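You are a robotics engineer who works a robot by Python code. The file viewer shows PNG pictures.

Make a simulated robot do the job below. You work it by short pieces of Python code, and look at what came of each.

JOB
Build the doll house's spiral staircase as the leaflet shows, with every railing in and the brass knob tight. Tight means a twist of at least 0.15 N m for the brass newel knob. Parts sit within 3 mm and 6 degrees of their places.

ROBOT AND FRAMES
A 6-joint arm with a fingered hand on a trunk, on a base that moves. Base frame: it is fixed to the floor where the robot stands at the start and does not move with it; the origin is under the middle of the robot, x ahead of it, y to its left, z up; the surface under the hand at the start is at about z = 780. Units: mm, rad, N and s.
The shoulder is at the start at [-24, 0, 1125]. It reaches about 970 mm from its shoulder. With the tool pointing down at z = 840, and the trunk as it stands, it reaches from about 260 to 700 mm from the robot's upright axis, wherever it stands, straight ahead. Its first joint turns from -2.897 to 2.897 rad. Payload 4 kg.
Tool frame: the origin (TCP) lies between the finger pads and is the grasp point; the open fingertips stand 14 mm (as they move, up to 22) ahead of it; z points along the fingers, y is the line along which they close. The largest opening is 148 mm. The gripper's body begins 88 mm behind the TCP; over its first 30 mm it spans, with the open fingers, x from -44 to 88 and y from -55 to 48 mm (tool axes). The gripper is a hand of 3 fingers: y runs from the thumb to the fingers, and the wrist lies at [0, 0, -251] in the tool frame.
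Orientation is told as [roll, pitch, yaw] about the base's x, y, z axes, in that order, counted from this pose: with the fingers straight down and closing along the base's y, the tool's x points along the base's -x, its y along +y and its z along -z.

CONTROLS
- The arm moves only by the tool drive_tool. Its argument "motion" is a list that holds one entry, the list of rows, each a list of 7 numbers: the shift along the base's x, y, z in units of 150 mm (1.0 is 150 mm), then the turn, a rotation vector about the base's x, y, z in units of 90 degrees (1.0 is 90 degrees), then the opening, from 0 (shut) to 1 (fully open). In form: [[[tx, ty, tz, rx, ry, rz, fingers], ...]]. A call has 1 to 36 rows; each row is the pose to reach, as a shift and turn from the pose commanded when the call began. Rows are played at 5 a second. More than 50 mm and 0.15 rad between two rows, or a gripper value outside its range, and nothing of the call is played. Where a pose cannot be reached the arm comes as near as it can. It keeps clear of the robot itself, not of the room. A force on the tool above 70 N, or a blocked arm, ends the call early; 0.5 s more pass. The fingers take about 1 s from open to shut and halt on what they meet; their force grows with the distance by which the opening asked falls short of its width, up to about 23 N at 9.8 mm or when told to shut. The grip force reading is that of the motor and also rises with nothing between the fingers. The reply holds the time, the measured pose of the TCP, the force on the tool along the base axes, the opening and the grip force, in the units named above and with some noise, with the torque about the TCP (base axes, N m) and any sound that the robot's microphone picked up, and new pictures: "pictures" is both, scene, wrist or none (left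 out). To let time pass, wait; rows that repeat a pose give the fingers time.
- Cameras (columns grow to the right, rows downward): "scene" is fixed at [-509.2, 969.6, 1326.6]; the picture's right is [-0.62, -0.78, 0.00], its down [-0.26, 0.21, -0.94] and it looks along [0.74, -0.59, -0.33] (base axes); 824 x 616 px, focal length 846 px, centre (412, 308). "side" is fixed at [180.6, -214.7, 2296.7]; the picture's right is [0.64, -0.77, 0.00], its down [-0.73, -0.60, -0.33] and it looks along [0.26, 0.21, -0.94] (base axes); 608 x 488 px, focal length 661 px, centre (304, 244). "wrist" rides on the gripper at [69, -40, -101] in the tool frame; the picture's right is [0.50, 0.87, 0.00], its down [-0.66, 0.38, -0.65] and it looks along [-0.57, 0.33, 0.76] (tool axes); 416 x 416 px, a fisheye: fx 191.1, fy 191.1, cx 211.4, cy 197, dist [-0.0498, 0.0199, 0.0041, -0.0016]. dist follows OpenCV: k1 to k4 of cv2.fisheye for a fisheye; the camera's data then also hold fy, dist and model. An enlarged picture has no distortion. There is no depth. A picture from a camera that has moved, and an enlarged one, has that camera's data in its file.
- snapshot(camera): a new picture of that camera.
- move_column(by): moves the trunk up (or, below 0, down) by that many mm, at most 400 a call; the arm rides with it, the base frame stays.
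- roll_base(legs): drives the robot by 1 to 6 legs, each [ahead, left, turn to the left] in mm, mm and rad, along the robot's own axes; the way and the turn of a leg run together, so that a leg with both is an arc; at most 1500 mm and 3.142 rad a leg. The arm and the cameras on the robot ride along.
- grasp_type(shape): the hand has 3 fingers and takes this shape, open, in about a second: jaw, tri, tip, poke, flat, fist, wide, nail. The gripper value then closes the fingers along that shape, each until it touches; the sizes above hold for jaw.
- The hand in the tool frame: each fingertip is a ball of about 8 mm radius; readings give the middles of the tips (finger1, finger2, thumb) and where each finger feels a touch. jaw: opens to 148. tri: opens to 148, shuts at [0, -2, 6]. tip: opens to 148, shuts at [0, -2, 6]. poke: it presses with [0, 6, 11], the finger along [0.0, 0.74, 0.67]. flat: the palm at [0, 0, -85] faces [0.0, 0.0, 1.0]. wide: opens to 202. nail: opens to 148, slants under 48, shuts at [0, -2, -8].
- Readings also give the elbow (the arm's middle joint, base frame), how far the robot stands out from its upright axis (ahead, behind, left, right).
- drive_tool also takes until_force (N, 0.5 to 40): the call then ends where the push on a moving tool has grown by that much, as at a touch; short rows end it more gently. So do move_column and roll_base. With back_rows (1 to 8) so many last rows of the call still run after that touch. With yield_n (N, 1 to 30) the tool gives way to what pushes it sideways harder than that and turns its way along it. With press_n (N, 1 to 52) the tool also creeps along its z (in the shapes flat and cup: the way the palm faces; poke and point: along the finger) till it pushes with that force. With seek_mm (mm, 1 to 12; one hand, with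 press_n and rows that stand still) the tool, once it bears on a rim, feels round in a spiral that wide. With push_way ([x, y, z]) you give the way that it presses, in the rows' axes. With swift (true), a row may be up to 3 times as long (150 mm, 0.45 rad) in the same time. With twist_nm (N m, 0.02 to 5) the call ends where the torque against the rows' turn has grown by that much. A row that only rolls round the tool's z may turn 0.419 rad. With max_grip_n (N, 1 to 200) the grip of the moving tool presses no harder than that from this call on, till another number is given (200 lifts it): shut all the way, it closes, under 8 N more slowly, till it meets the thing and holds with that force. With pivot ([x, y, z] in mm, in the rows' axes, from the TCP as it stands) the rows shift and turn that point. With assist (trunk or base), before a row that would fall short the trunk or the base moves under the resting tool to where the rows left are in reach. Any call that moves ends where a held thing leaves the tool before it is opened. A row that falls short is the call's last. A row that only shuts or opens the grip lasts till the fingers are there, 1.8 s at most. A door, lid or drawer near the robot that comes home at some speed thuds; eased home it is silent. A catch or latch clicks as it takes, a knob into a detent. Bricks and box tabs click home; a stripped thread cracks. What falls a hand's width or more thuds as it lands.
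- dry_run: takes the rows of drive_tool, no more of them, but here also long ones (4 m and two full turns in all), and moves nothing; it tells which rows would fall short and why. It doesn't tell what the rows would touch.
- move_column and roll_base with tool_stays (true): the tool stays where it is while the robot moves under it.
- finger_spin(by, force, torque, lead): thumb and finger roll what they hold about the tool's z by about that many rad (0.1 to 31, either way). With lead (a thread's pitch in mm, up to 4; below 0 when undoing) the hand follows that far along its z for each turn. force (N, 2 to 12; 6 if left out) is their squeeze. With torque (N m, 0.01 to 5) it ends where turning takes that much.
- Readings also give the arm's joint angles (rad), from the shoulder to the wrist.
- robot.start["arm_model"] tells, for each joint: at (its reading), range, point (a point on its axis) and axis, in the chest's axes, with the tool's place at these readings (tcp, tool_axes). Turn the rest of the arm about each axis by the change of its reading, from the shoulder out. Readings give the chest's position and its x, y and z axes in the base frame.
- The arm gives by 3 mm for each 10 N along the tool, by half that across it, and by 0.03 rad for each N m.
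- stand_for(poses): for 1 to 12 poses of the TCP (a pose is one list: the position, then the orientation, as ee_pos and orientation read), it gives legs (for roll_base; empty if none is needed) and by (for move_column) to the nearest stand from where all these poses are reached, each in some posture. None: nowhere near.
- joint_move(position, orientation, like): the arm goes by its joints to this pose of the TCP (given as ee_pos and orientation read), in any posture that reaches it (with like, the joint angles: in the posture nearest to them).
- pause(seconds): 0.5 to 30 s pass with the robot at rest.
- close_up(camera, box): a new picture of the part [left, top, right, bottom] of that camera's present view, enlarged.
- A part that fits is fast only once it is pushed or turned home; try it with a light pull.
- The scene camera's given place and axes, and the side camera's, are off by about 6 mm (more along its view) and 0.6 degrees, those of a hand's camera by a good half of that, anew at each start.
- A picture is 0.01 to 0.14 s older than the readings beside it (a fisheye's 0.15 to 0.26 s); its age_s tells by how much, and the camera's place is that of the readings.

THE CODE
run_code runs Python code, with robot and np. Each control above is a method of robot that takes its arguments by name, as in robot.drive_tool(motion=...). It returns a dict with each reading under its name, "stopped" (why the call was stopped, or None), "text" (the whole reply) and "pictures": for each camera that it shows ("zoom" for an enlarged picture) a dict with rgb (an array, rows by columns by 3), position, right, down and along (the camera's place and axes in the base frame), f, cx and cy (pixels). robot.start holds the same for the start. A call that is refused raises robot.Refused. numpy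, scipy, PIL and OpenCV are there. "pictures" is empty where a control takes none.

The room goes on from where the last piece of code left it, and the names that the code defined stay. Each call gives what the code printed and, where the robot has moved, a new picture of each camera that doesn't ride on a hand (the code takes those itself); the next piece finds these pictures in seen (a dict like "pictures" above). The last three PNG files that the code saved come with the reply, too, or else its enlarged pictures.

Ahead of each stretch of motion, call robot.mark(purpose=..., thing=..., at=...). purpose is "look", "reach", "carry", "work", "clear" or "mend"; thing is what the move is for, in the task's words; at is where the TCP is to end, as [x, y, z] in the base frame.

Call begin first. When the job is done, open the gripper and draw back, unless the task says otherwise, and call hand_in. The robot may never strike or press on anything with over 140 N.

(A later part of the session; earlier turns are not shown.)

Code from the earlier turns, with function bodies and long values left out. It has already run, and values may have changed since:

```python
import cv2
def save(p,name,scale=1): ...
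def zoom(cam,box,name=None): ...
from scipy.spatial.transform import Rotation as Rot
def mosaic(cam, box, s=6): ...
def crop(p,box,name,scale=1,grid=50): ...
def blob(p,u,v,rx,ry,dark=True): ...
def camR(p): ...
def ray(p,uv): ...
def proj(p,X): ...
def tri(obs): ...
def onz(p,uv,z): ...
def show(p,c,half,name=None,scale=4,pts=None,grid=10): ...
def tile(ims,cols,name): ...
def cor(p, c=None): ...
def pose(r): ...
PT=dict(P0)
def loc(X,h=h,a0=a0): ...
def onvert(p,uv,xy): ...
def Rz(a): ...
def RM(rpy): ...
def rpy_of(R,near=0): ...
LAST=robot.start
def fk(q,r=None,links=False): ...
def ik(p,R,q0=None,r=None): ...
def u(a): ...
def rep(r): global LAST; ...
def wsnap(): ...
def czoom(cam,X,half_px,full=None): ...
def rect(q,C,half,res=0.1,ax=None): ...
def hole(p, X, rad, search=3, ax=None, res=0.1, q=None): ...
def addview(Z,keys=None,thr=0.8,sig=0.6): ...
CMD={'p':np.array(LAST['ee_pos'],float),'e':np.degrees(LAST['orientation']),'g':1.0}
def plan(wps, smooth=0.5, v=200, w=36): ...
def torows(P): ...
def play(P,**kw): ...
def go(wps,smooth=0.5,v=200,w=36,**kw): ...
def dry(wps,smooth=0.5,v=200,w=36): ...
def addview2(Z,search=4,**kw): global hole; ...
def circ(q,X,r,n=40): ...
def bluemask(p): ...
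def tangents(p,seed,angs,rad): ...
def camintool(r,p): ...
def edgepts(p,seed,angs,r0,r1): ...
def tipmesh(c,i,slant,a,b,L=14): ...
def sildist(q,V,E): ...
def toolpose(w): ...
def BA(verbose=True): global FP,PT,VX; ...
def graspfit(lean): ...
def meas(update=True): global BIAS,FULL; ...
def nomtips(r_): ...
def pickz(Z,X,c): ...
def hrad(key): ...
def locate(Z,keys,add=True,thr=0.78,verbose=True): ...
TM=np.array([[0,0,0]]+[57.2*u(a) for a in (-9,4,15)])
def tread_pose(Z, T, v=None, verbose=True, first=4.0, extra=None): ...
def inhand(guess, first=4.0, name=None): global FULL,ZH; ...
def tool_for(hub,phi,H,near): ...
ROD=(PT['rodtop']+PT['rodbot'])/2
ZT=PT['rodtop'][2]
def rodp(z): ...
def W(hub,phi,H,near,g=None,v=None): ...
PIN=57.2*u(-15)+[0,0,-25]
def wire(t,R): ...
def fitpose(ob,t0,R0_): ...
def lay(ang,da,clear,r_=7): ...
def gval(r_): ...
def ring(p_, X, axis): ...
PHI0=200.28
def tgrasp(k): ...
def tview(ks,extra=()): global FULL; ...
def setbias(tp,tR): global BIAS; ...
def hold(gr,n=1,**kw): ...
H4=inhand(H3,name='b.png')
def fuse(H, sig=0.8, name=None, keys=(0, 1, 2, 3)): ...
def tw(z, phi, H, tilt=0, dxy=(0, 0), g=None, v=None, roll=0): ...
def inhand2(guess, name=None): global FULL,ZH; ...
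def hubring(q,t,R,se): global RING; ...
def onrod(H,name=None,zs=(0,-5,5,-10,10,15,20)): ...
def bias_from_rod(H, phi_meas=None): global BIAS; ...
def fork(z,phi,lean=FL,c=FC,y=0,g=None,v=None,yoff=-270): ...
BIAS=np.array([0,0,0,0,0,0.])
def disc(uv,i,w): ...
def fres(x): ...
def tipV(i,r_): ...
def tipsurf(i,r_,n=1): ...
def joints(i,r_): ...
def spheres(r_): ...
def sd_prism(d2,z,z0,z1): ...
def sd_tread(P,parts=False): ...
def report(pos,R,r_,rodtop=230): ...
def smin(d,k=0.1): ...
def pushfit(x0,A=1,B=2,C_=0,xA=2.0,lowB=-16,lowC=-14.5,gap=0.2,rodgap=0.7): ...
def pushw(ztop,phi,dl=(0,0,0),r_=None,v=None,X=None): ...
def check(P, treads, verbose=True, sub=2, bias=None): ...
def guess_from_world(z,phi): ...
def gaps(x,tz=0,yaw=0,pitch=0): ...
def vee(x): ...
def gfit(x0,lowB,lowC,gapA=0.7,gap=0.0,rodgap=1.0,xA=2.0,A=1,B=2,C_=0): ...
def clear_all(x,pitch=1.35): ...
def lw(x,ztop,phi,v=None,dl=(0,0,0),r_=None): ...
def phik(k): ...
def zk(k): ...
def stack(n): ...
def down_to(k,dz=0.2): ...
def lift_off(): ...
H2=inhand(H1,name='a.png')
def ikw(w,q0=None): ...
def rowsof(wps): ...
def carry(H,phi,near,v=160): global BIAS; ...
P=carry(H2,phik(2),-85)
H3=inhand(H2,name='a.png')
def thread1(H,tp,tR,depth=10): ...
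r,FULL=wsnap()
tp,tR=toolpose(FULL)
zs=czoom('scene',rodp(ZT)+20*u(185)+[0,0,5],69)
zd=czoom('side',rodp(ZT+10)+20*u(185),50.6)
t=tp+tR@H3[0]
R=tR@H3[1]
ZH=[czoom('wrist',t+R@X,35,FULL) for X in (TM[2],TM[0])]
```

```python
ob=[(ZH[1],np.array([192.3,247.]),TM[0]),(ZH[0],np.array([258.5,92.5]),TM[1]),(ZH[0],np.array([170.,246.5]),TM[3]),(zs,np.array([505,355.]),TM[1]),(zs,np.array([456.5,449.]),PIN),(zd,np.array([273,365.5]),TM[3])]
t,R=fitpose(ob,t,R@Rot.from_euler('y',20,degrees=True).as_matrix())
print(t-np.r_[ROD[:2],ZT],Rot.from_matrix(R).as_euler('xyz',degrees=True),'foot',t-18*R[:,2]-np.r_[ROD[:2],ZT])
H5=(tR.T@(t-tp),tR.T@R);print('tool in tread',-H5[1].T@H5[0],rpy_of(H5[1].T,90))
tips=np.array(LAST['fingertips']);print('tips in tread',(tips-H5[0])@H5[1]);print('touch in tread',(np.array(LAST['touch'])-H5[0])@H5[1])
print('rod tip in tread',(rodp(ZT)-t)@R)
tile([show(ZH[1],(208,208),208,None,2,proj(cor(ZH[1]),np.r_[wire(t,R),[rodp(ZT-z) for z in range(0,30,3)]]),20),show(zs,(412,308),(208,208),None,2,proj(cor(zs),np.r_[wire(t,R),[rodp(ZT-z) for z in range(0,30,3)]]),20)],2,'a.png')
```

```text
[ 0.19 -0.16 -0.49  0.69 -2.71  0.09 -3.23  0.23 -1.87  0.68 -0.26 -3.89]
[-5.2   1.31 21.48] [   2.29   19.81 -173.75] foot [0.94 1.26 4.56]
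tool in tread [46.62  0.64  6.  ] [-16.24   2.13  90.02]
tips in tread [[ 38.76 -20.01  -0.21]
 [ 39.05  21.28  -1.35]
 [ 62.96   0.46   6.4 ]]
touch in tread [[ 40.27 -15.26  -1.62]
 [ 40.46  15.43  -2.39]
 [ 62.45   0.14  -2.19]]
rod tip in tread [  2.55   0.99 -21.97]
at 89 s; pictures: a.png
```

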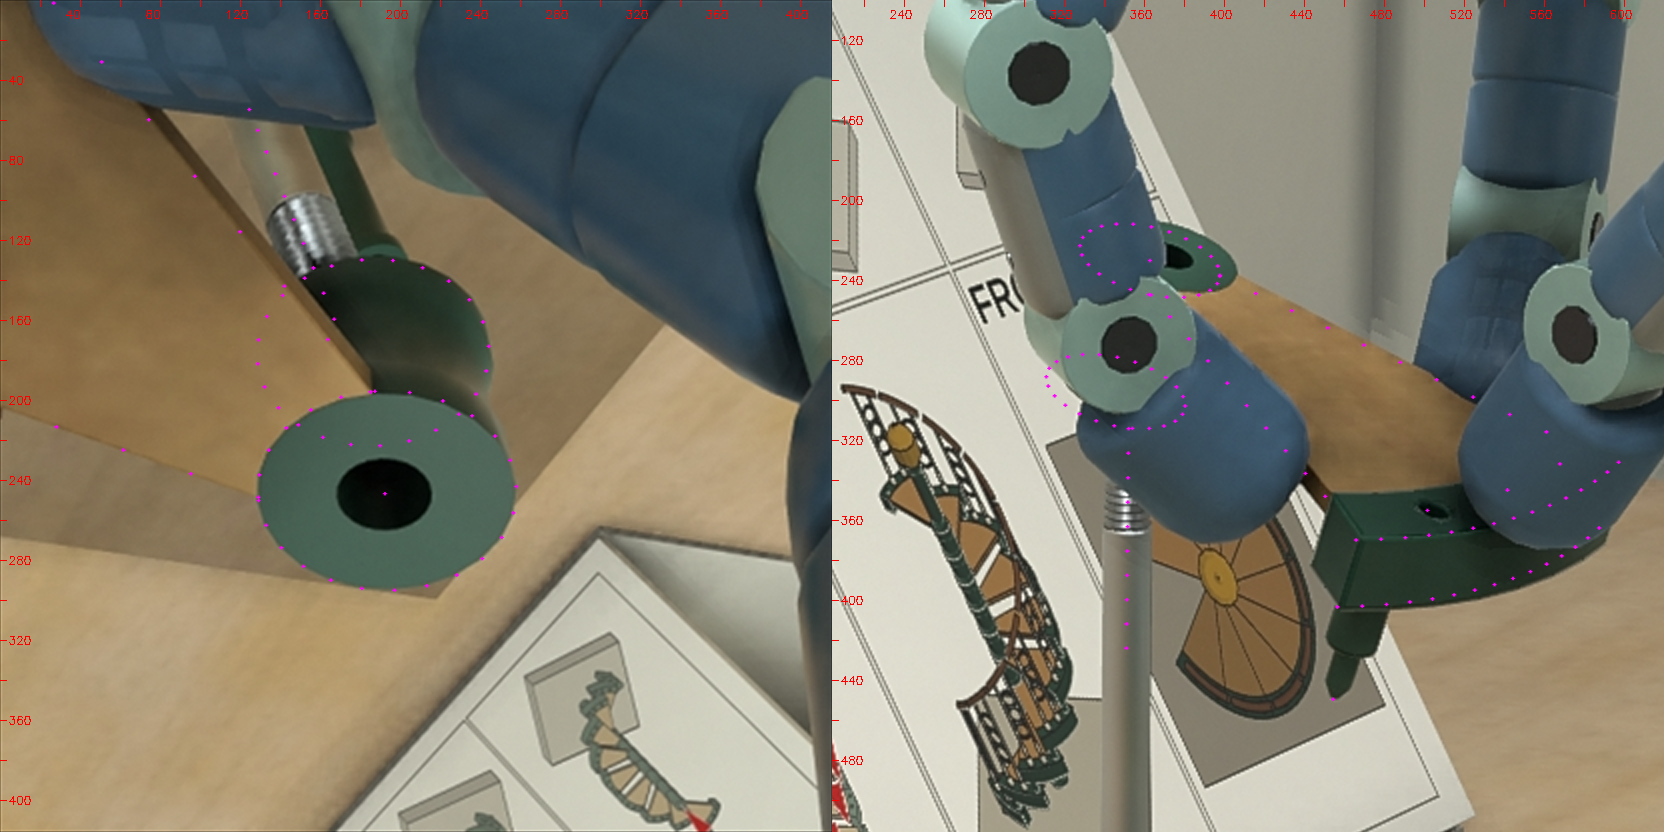

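```python
BIAS=np.zeros(6)
PEG=PT[('t',9,0)].copy()
w2=W(PEG+[0,0,27],PHI0,H5,-70,0,90);w1=W(PEG+[0,0,70],PHI0,H5,-70,0)
p=CMD['p'].copy();e=CMD['e'].copy()
wps=[(p+[-3,4,6],e,0,60),(p+[-25,50,2],e+(w1[1]-e)*0.2,0),(w1[0]+[0,-12,110],e+(w1[1]-e)*0.7,0),w1,w2]
P=plan(wps,0.4,v=190);c=check(P,stack(1),verbose=False);print(len(P),c.min(0),w2)
Q=[ (wire(s[:3]+RM(s[3:6])@H5[0],RM(s[3:6])@H5[1])) for s in P]
print([round(float(np.hypot(np.hypot(*(q-ROD)[:,:2].T),np.maximum(q[:,2]-ZT,0)).min()),1) for q in Q])
print(robot.dry_run(motion=[torows(P)])['text'])
```

```text
12 [32.96 44.4  23.48] (array([298.98, 300.11, 847.92]), array([-16.24,   2.13, -69.7 ]), 0, 90)
[7.6, 13.9, 41.0, 68.4, 88.2, 99.5, 104.5, 108.7, 110.8, 111.1, 111.1, 111.1]
every row is in reach
fingertips at the last pose, as now bent (base frame): [[299.0, 322.0, 841.0], [313.0, 283.0, 840.0], [285.0, 294.0, 848.0]]
at 89 s; pictures: scene, side
```

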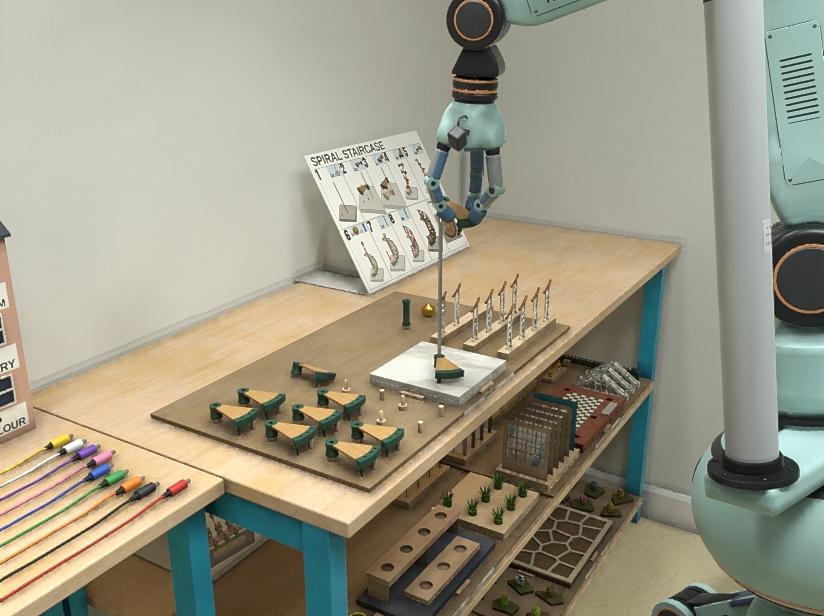

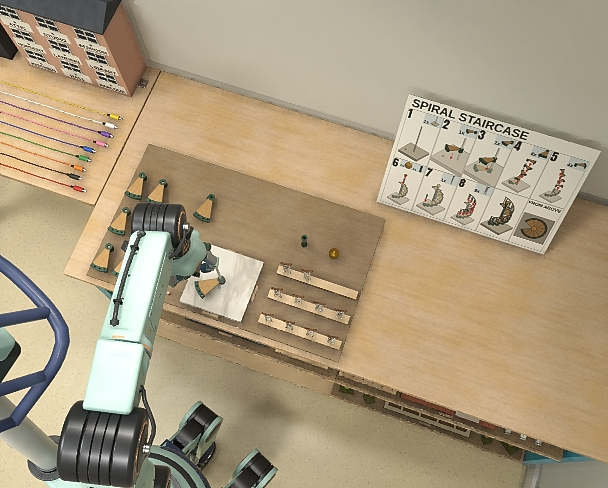

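```python
robot.mark(purpose='mend',thing='second tread: back onto a rack peg after it tipped in the fingers',at=(w2[0]-[0,0,27]).tolist())
r=play(P,max_grip_n=2.5);print([l for l in r['text'].split('\n') if l.startswith(('touch','finger'))])
_,FULL=wsnap();tp,tR=toolpose(FULL);t=tp+tR@H5[0];R=tR@H5[1]
ZH=[czoom('wrist',t+R@X,35,FULL) for X in (TM[2],TM[0])];zs=czoom('scene',t+R@[25,0,-10],69)
tile([show(z,(208,208),208,None,1.5,proj(cor(z),t+TM@R.T),20) for z in ZH]+[cv2.resize(FULL['rgb'],(624,624))],3,'a.png')
show(zs,(412,308),(300,220),'b.png',2.5,proj(cor(zs),t+np.r_[TM,[PIN]]@R.T),20)
```

```text
t 91.8 stop None p [299.7 299.7 845.9] rpy [-16.27   1.95 -69.5 ] F [1.2, -0.2, 0.0] T [-0.01, 0.02, -0.03] w 27.4 gf 2.2
  err [ 0.72 -0.41 -2.02] [-0.03 -0.18  0.2 ] q [-0.686, 0.468, 0.0, 1.758, 0.005, 1.03, 0.325]
['fingertips: [[22.4, 11.1, 5.7], [-20.5, 9.1, 6.0], [-0.4, -16.8, 5.0]]', 'touch: [[16.1, 9.1, 5.2], [-15.3, 8.2, 6.2], -]']
at 92 s; pictures: scene, side, a.png, b.png
```

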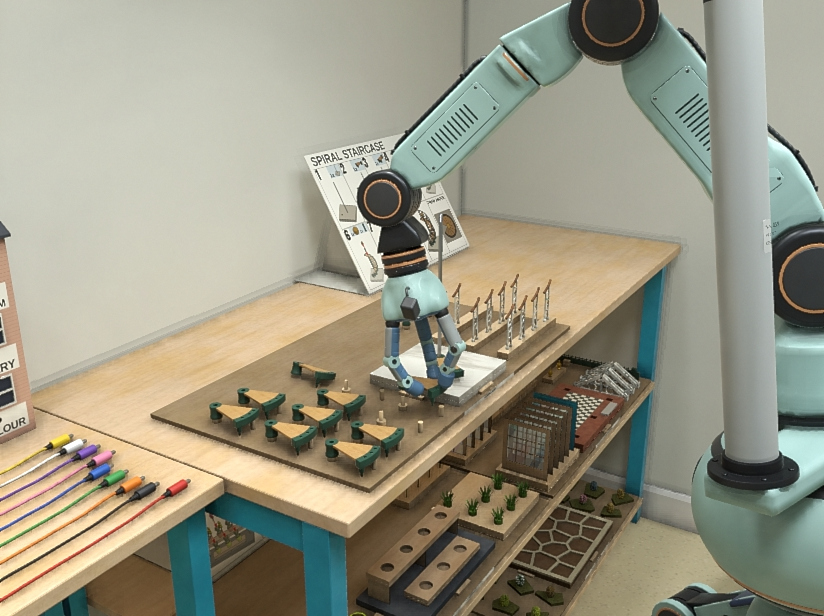

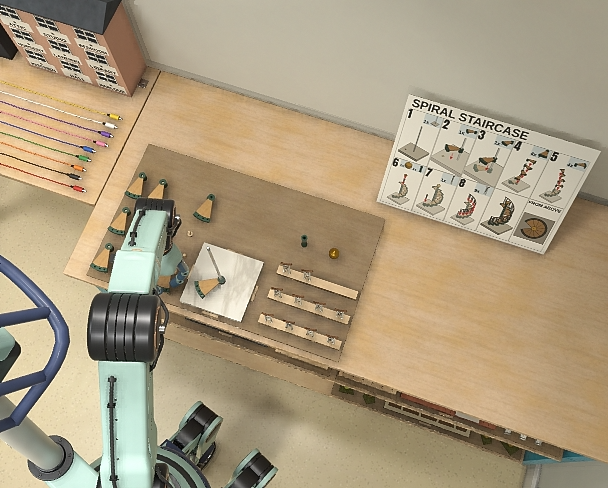

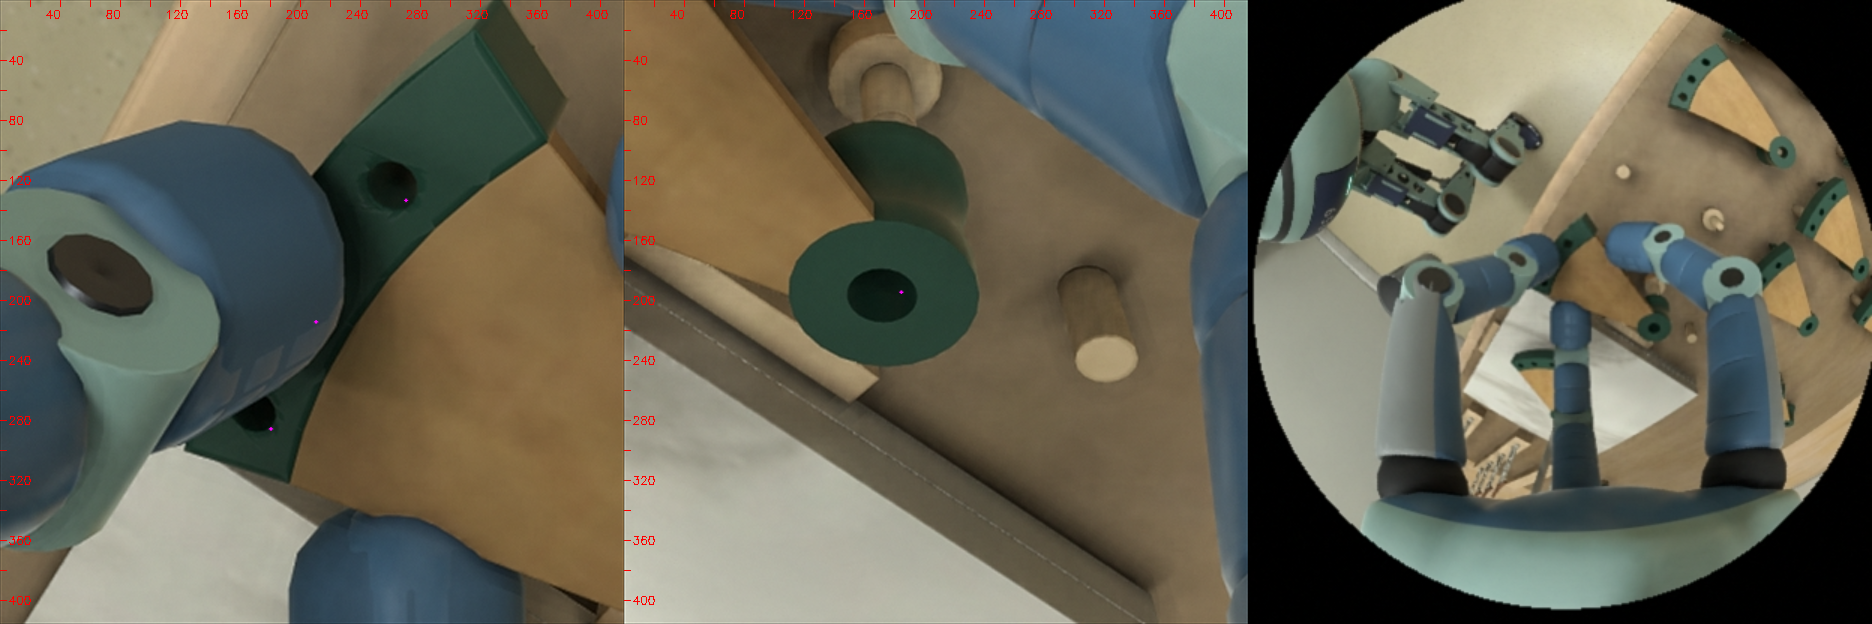

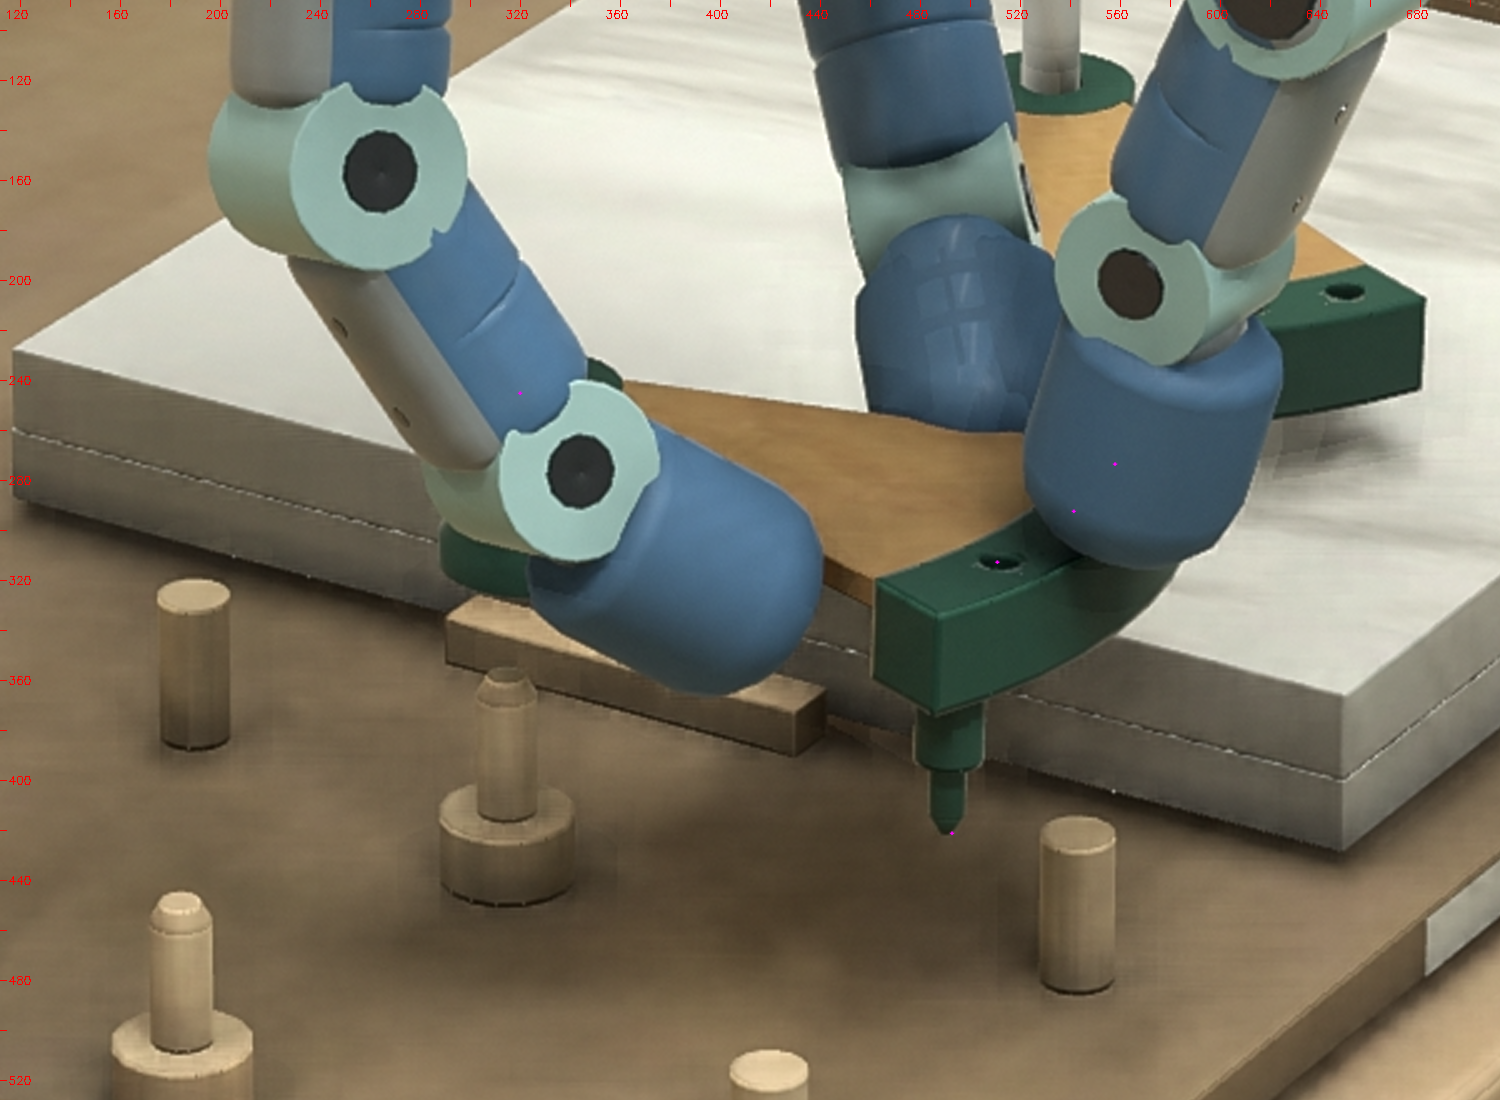

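```python
Z=tview([7,4,3]);tp,tR=locate(Z,[('t',k,j) for k in (7,4,3) for j in range(4)],add=False)
ob=[(ZH[1],np.array([171.8,196.5]),TM[0]),(ZH[0],np.array([261.5,124.]),TM[1]),(ZH[0],np.array([170.,275.]),TM[3]),(zs,np.array([511,312.5]),TM[1]),(zs,np.array([491,421.5]),PIN),(ZH[0],np.array([365.,95.]),np.array([49.2,-18.7,0])),(ZH[0],np.array([194.,321.]),np.array([49.2,18.7,0]))]
t,R=fitpose(ob,t,R)
print('hub-peg',t-PEG,Rot.from_matrix(R).as_euler('xyz',degrees=True),'foot',t-18*R[:,2]-PEG)
pg=[PEG-[0,0,z] for z in (3,6,18,25)]
print(onz(cor(zs),np.array([315.5,357.]),812)-PEG,onz(cor(ZH[1]),np.array([174.,49.]),797)-PEG)
tile([show(ZH[1],(208,208),208,None,2,proj(cor(ZH[1]),np.r_[wire(t,R),pg]),20),show(zs,(412,308),(208,208),None,2,proj(cor(zs),np.r_[wire(t,R),pg]),20)],2,'a.png')
```

```text
locate n 3 res 0.36 v [ 0.73  0.05 -0.26  0.03  0.09  0.01] tool [298.14 300.08 846.33] [-16.29   1.94 -69.47] -cmd [-0.83 -0.02 -1.59] [-0.05 -0.19  0.23]
[ 0.54  0.26  0.53 -0.15 -0.35 -1.83  3.95  0.17  2.2  -0.4   0.11  0.66  0.32  0.24]
hub-peg [-2.69 -2.02 26.53] [  -1.49    0.71 -160.96] foot [-2.64 -1.5   8.53]
[-1.38  0.76 -2.92] [ -1.68  -0.17 -17.92]
at 92 s; pictures: a.png
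```

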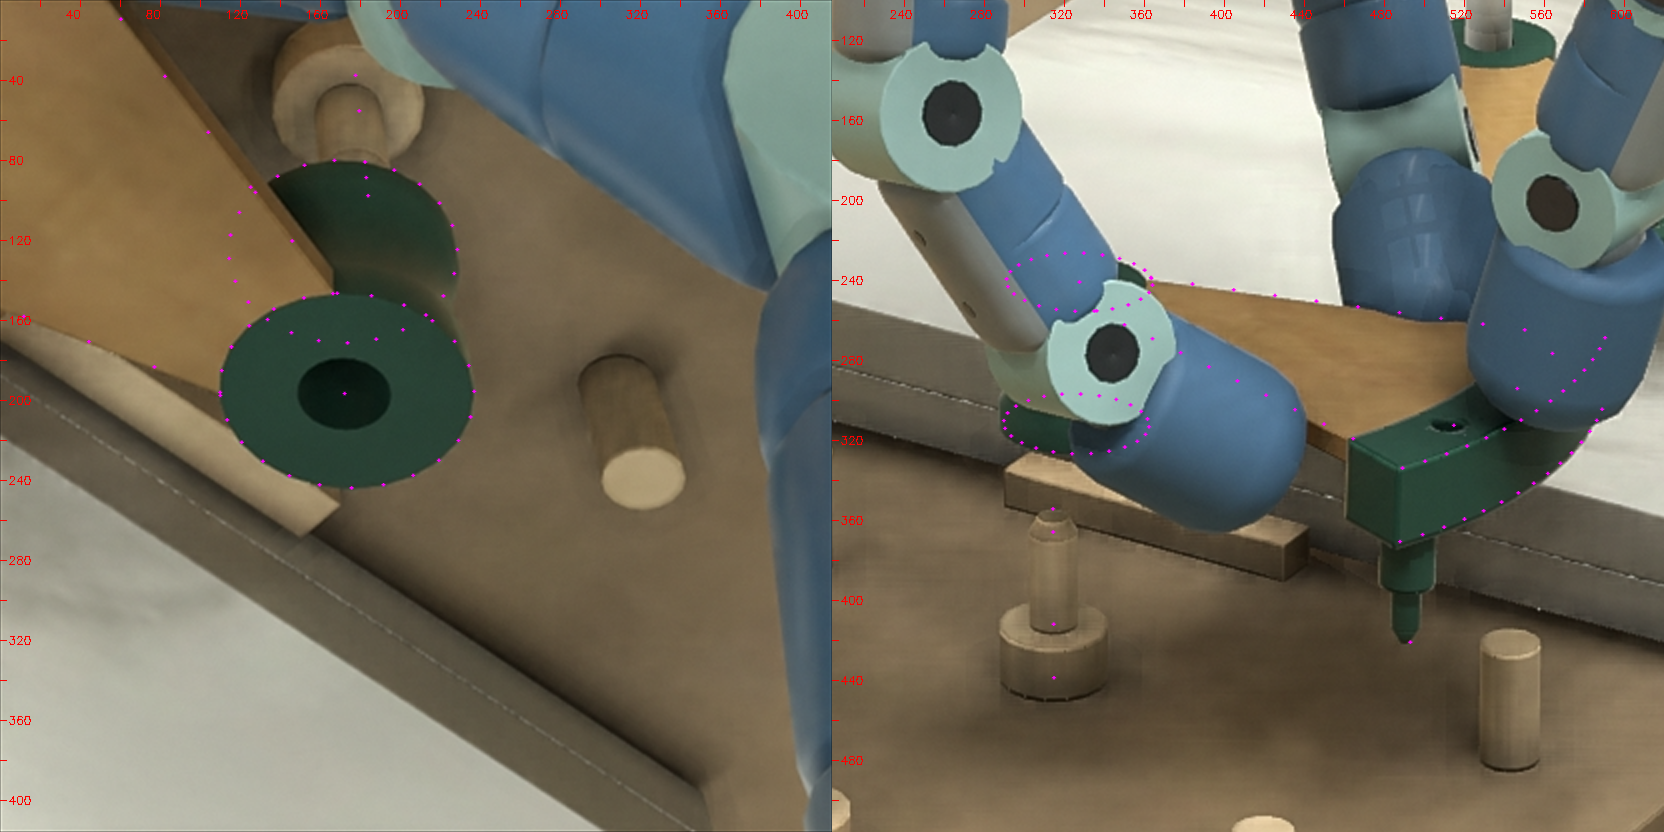

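```python
H6=(tR.T@(t-toolpose(FULL)[0]),tR.T@R)
go([(CMD['p']+[1.0,1.35,-9.5],None,0,20)],0.2)
def pegview():
    global FULL,ZH,zs
    _,FULL=wsnap();tp,tR=toolpose(FULL);t=tp+tR@H6[0];R=tR@H6[1]
    ZH=[czoom('wrist',t+R@X,35,FULL) for X in (TM[2],TM[0]-[0,0,10])];zs=czoom('scene',PEG,69)
    print('foot',t-18*R[:,2]-PEG)
    tile([show(ZH[1],(208,208),208,None,2,proj(cor(ZH[1]),np.r_[wire(t,R),pg,[PEG-[0,0,25]+7*u(a) for a in range(0,360,30)]]),20),show(zs,(412,308),(104,104),None,4,proj(cor(zs),np.r_[wire(t,R),pg]),10)],2,'a.png')
pegview()
```

```text
t 92.9 stop None p [300.8 299.5 837.9] rpy [-16.27   1.95 -69.5 ] F [-0.6, 0.9, 1.5] T [0.02, 0.0, -0.02] w 27.4 gf 2.3
  err [ 0.82 -1.96 -0.52] [-0.03 -0.18  0.2 ] q [-0.682, 0.487, 0.0, 1.756, 0.005, 1.012, 0.321]
foot [-0.46 -1.13  0.01]
at 93 s; pictures: scene, side, a.png
```

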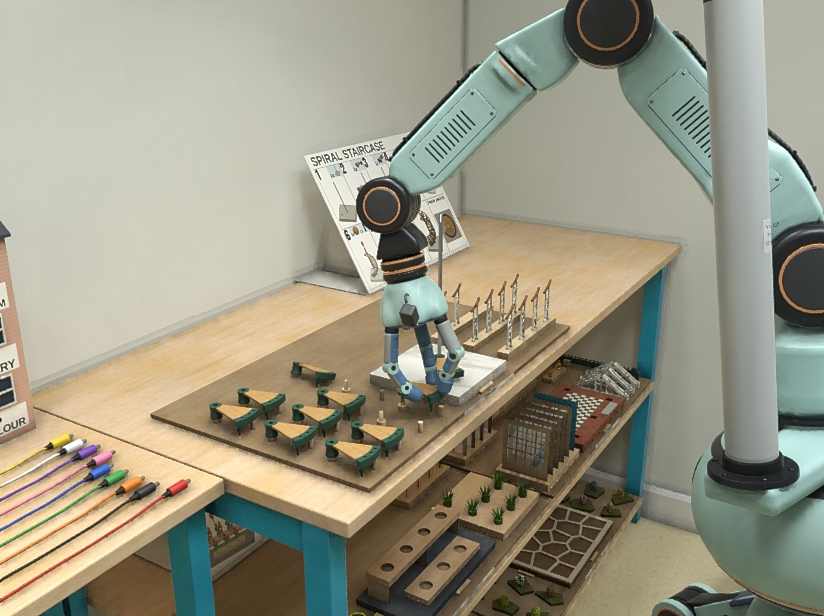

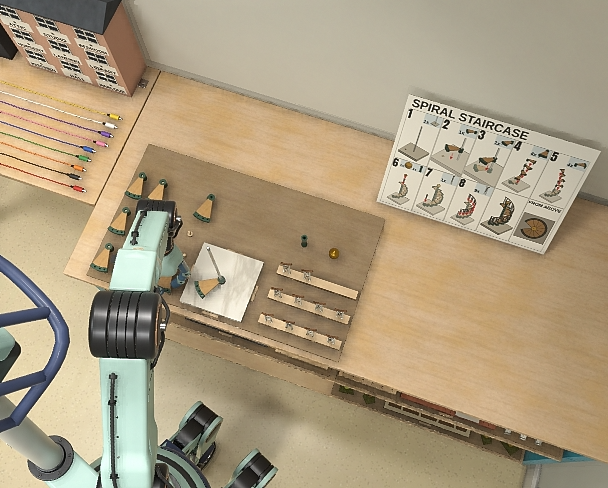

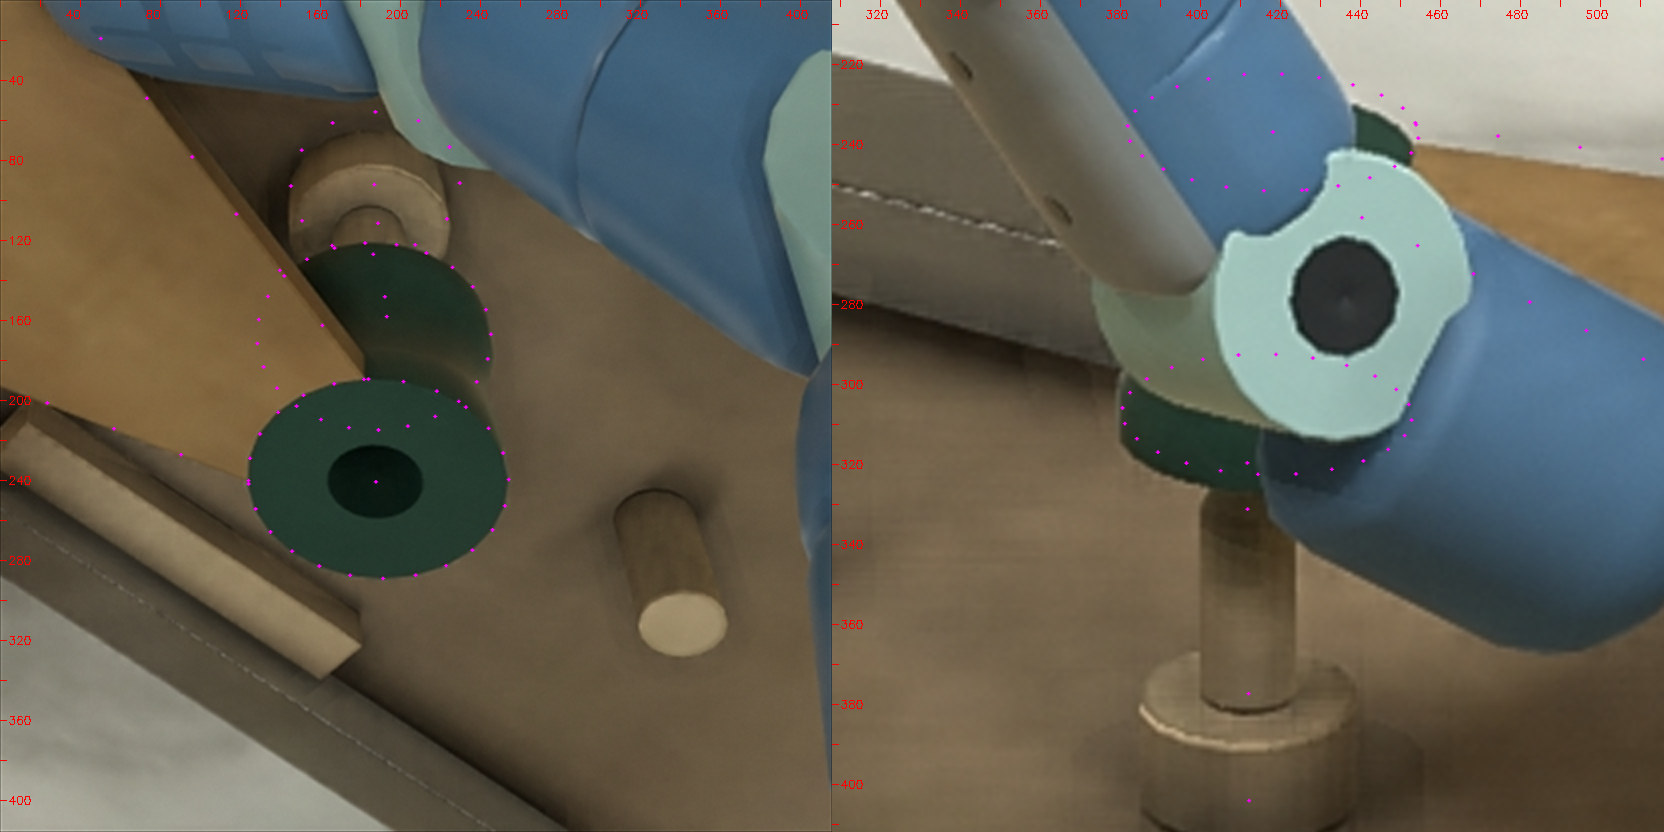

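```python
go([(CMD['p']+[0.2,0.5,-7],None,0,14)],0.2)
pegview()
```

```text
t 94.1 stop None p [300.9 302.5 831.5] rpy [-16.27   1.95 -69.5 ] F [-0.2, -0.7, -0.5] T [0.0, -0.02, -0.01] w 27.4 gf 2.0
  err [0.72 0.54 0.08] [-0.03 -0.18  0.2 ] q [-0.682, 0.499, 0.0, 1.754, 0.005, 1.0, 0.321]
foot [-0.53  0.53 -5.06]
at 94 s; pictures: scene, side, a.png
```

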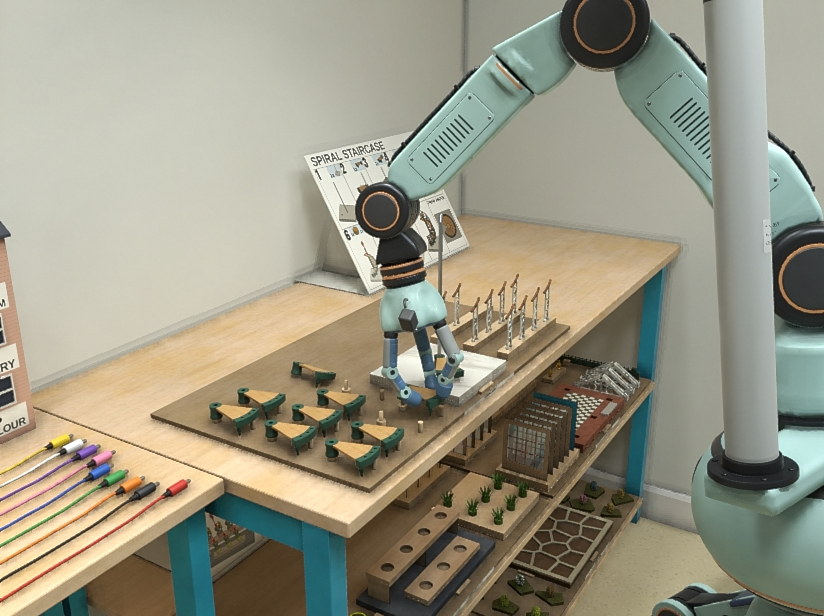

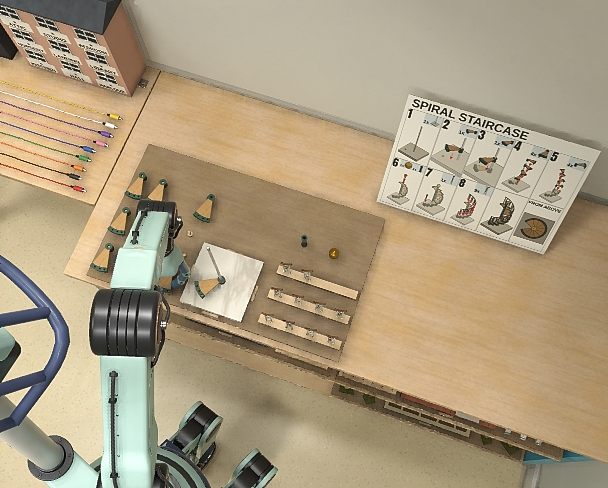

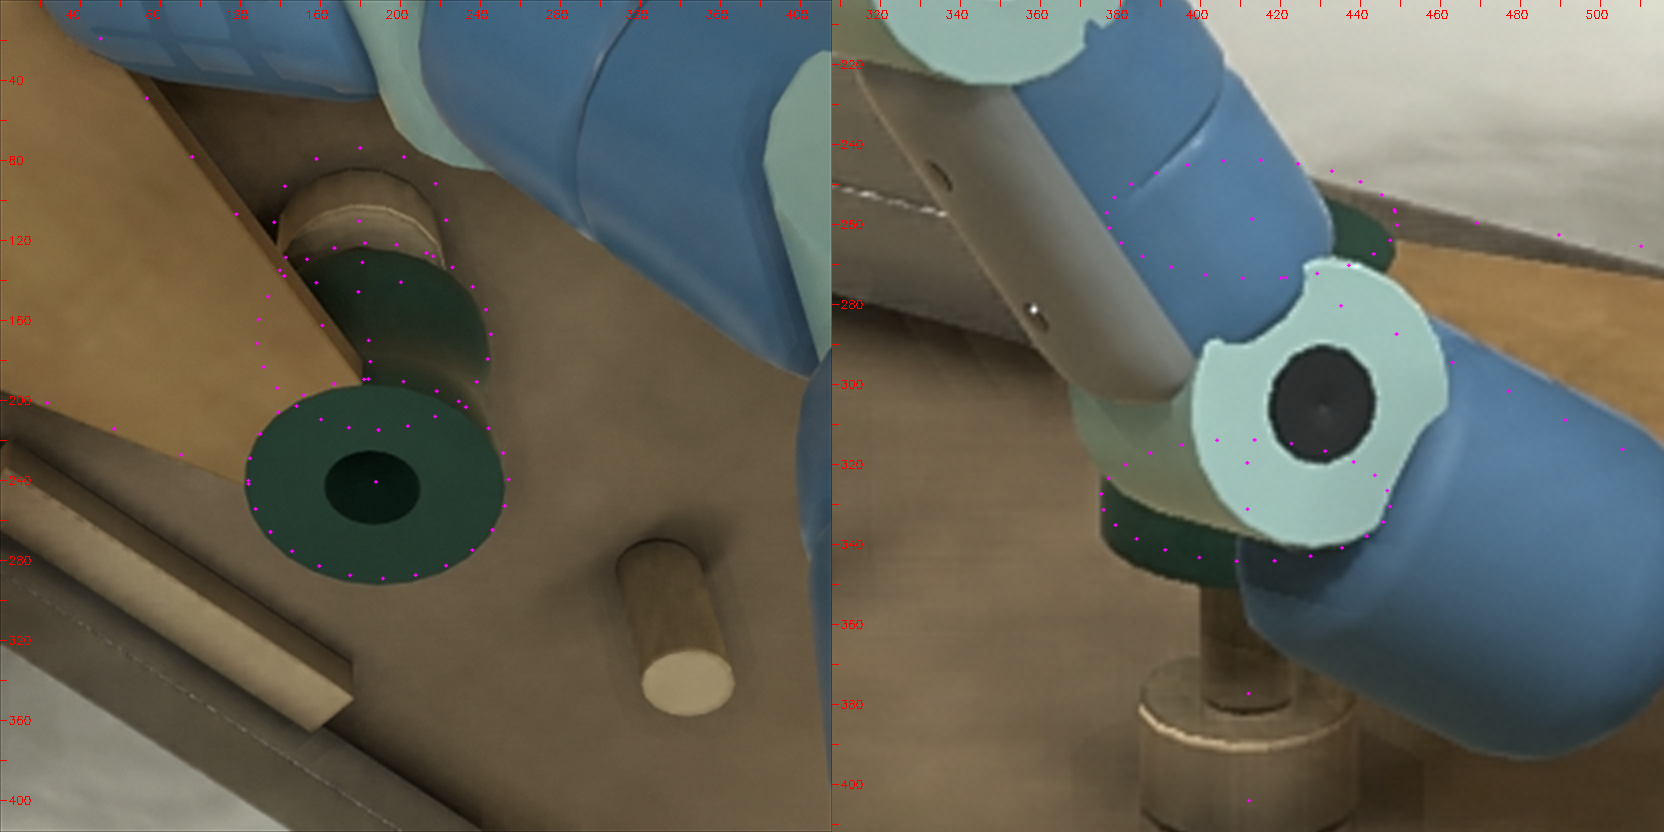

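```python
from scipy.optimize import brentq
def hubfit(z,yaw=150,rp=(0,0),verbose=True):
    R=RM([rp[0],rp[1],yaw]);out=[]
    for i in range(3):
        f=lambda r_:sd_tread(tipsurf(i,r_,2)@R.T+[0,0,z],True)[0].min()
        r_=brentq(f,12,22);V=tipsurf(i,r_,2)@R.T+[0,0,z];h,w_,_,_=sd_tread(V,True);j=np.argmin(h)
        out.append((round(r_,1),V[j].round(1).tolist(),round(float(w_.min()),2),round(float(V[:,2].min()),1)))
    print(z,out)
for z in (-3,-4,-5,-6,-7,-8): hubfit(z)
zz=czoom('scene',PT[('t',6,0)]-[0,0,8],69);show(zz,(412,308),(104,80),'a.png',6,None,10)
```

```text
-3 [(15.9, [4.2, -7.3, -6.9], -0.15, -17.8), (15.9, [-8.5, 0.0, -6.9], 14.96, -17.8), (15.6, [4.2, 7.3, -5.7], -0.52, -16.0)]
-4 [(15.9, [4.2, -7.3, -7.9], 0.32, -18.8), (15.9, [-8.5, 0.0, -7.9], 15.14, -18.8), (15.6, [4.2, 7.3, -6.7], -0.29, -17.0)]
-5 [(15.9, [4.2, -7.3, -8.9], 0.84, -19.8), (15.9, [-8.5, 0.0, -8.9], 15.36, -19.8), (15.6, [4.2, 7.3, -7.7], -0.05, -18.0)]
-6 [(15.9, [4.2, -7.3, -9.9], 1.38, -20.8), (15.9, [-8.5, 0.0, -9.9], 15.62, -20.8), (15.6, [4.2, 7.3, -8.7], 0.22, -19.0)]
-7 [(15.9, [4.2, -7.3, -10.9], 1.92, -21.8), (15.9, [-8.5, 0.0, -10.9], 15.92, -21.8), (15.6, [4.2, 7.3, -9.7], 0.5, -20.0)]
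-8 [(15.9, [4.2, -7.3, -11.9], 2.46, -22.8), (15.9, [-8.5, 0.0, -11.9], 16.25, -22.8), (15.6, [4.2, 7.3, -10.7], 0.8, -21.0)]
at 94 s; pictures: a.png
```

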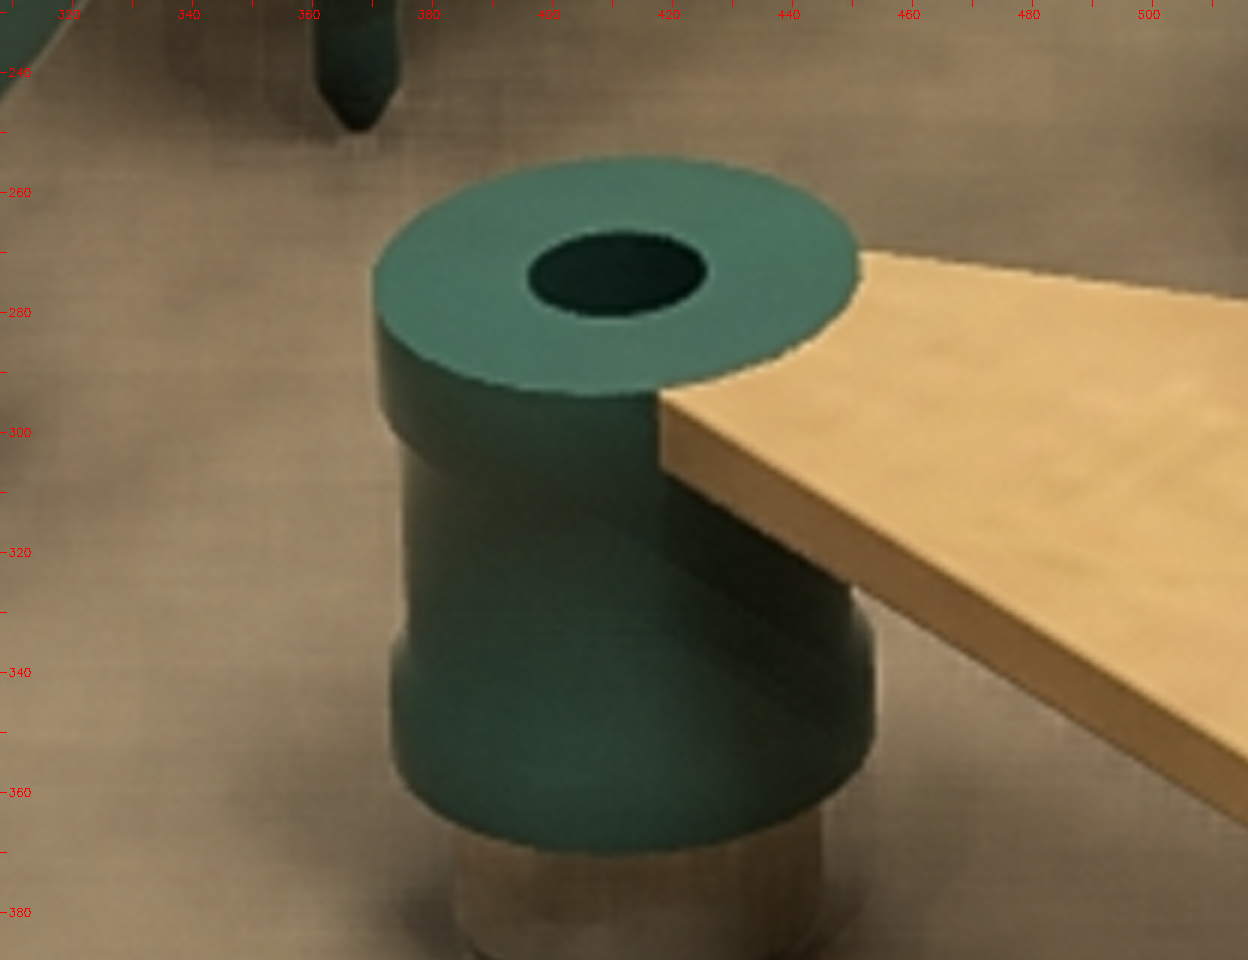

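```python
q=cor(ZH[1]);Rr=Rz(PHI0)
loc=lambda X:((X-PEG)@Rr).round(1)
for nm,uv,z in (('post top',(343,341),806),('post l',(320,341),806),('post r',(367,341),806),('post bot',(329,270),790),('cleat top a',(176,349),796),('cleat top b',(158,365),796),('cleat bot',(176,331),790),('cleat top c',(5,236),796),('base edge',(230,413),790),('base top',(160,408),807.9),('base top',(0,320),807.9),('peg',(180,112),797)):
    print(nm,loc(onz(q,np.array(uv,float),z)))
zq=czoom('scene',PEG+[10,-10,-12],69);show(zq,(412,308),(300,200),'a.png',3,None,20)
```

```text
post top [-42.5  10.8  -8.9]
post l [-39.9  13.2  -8.9]
post r [-45.1   8.3  -8.9]
post bot [-41.1   8.8 -24.9]
cleat top a [-30.5  37.3 -18.9]
cleat top b [-30.7  42.6 -18.9]
cleat bot [-31.2  37.8 -24.9]
cleat top c [  9.2  37.1 -18.9]
base edge [-52.7  47.1 -24.9]
base top [-30.3  42.   -7. ]
base top [ 3.1 44.9 -7. ]
peg [  2.5  -2.7 -17.9]
at 94 s; pictures: a.png
```

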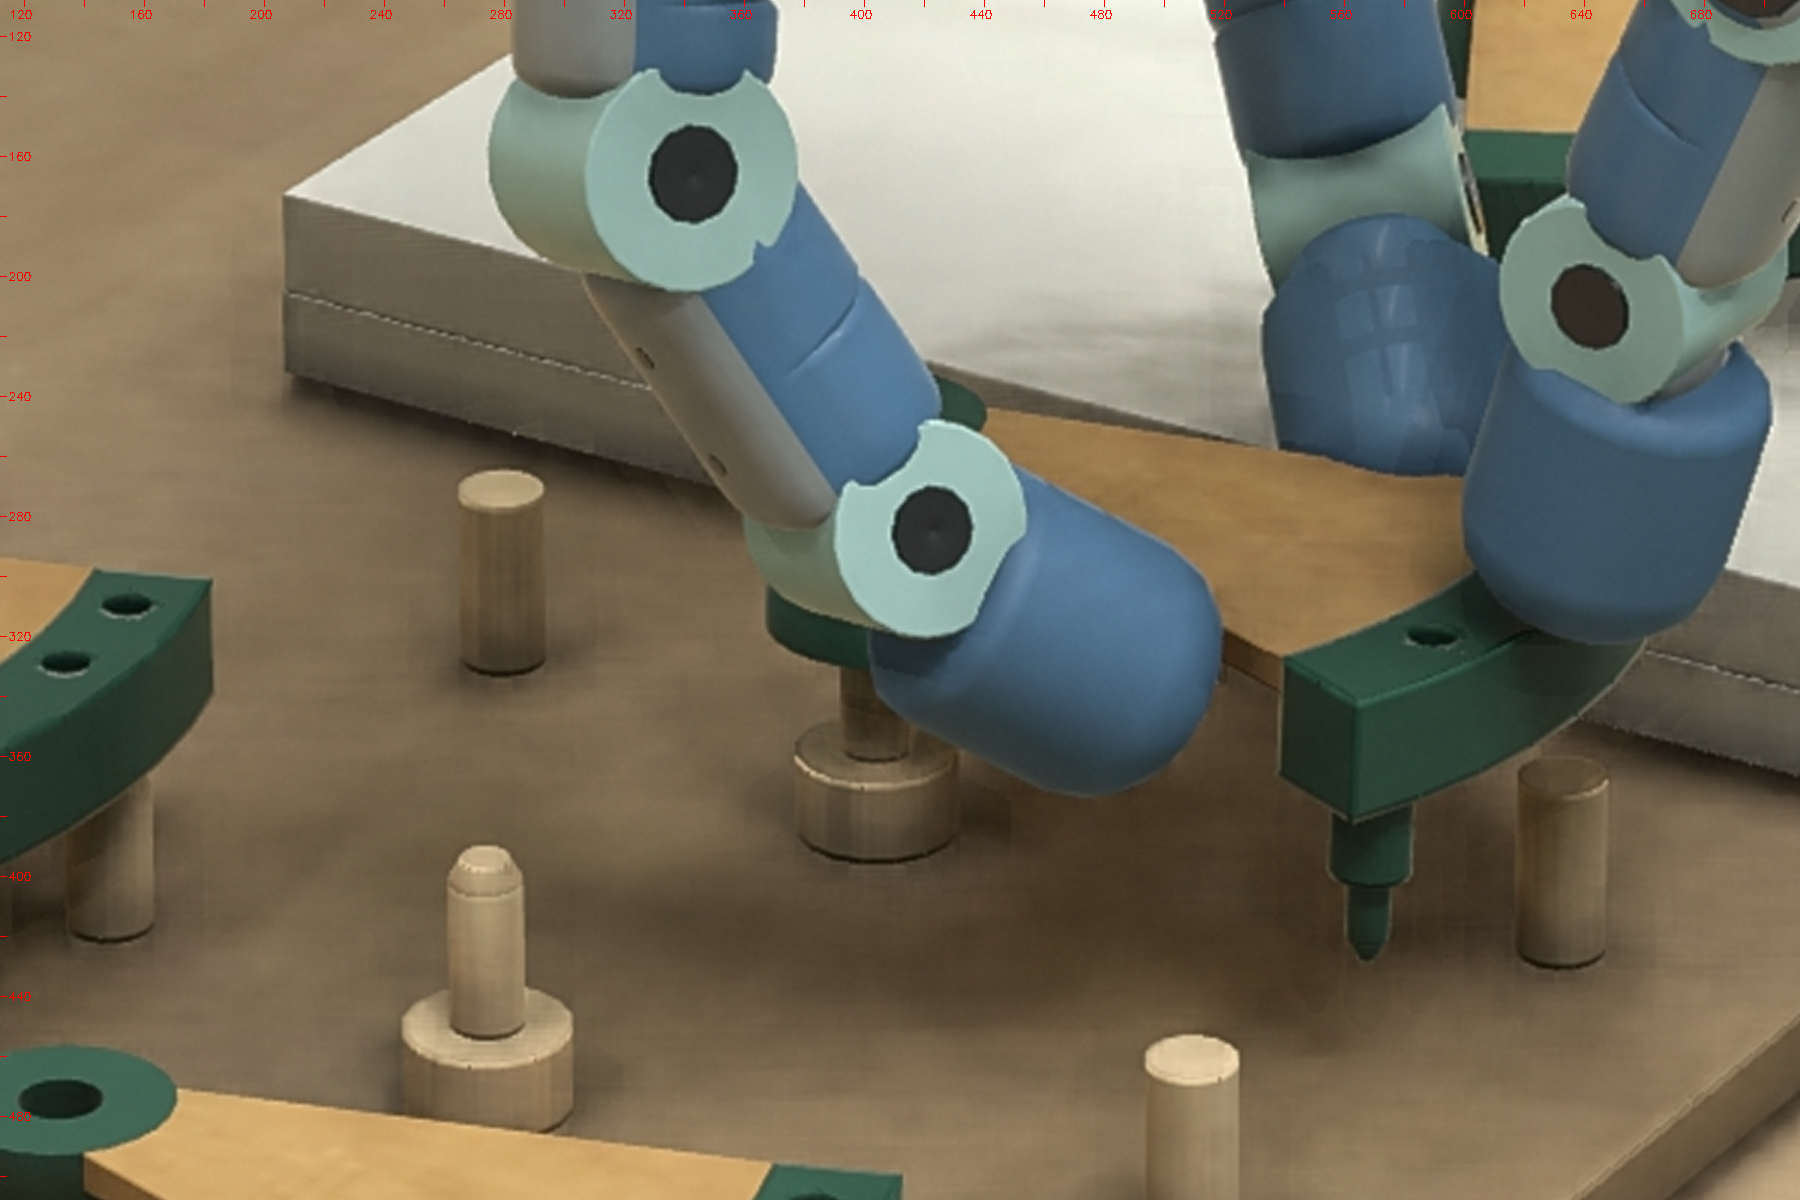

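```python
go([(CMD['p']+[0,-0.2,-10.3],None,0,15)],0.2,until_force=2.5)
pegview()
print(LAST['touch'] if 'touch' in LAST else None)
```

```text
t 95.4 stop None p [301.1 302.2 822. ] rpy [-16.27   1.95 -69.5 ] F [0.6, 0.5, -0.6] T [-0.02, 0.01, -0.06] w 27.4 gf 2.1
  err [0.92 0.44 0.88] [-0.03 -0.18  0.2 ] q [-0.681, 0.517, 0.0, 1.758, 0.005, 0.979, 0.321]
foot [  0.52   0.86 -16.05]
[[16.4, 8.6, 5.5], [-15.1, 8.6, 5.4], None]
at 95 s; pictures: scene, side, a.png
```

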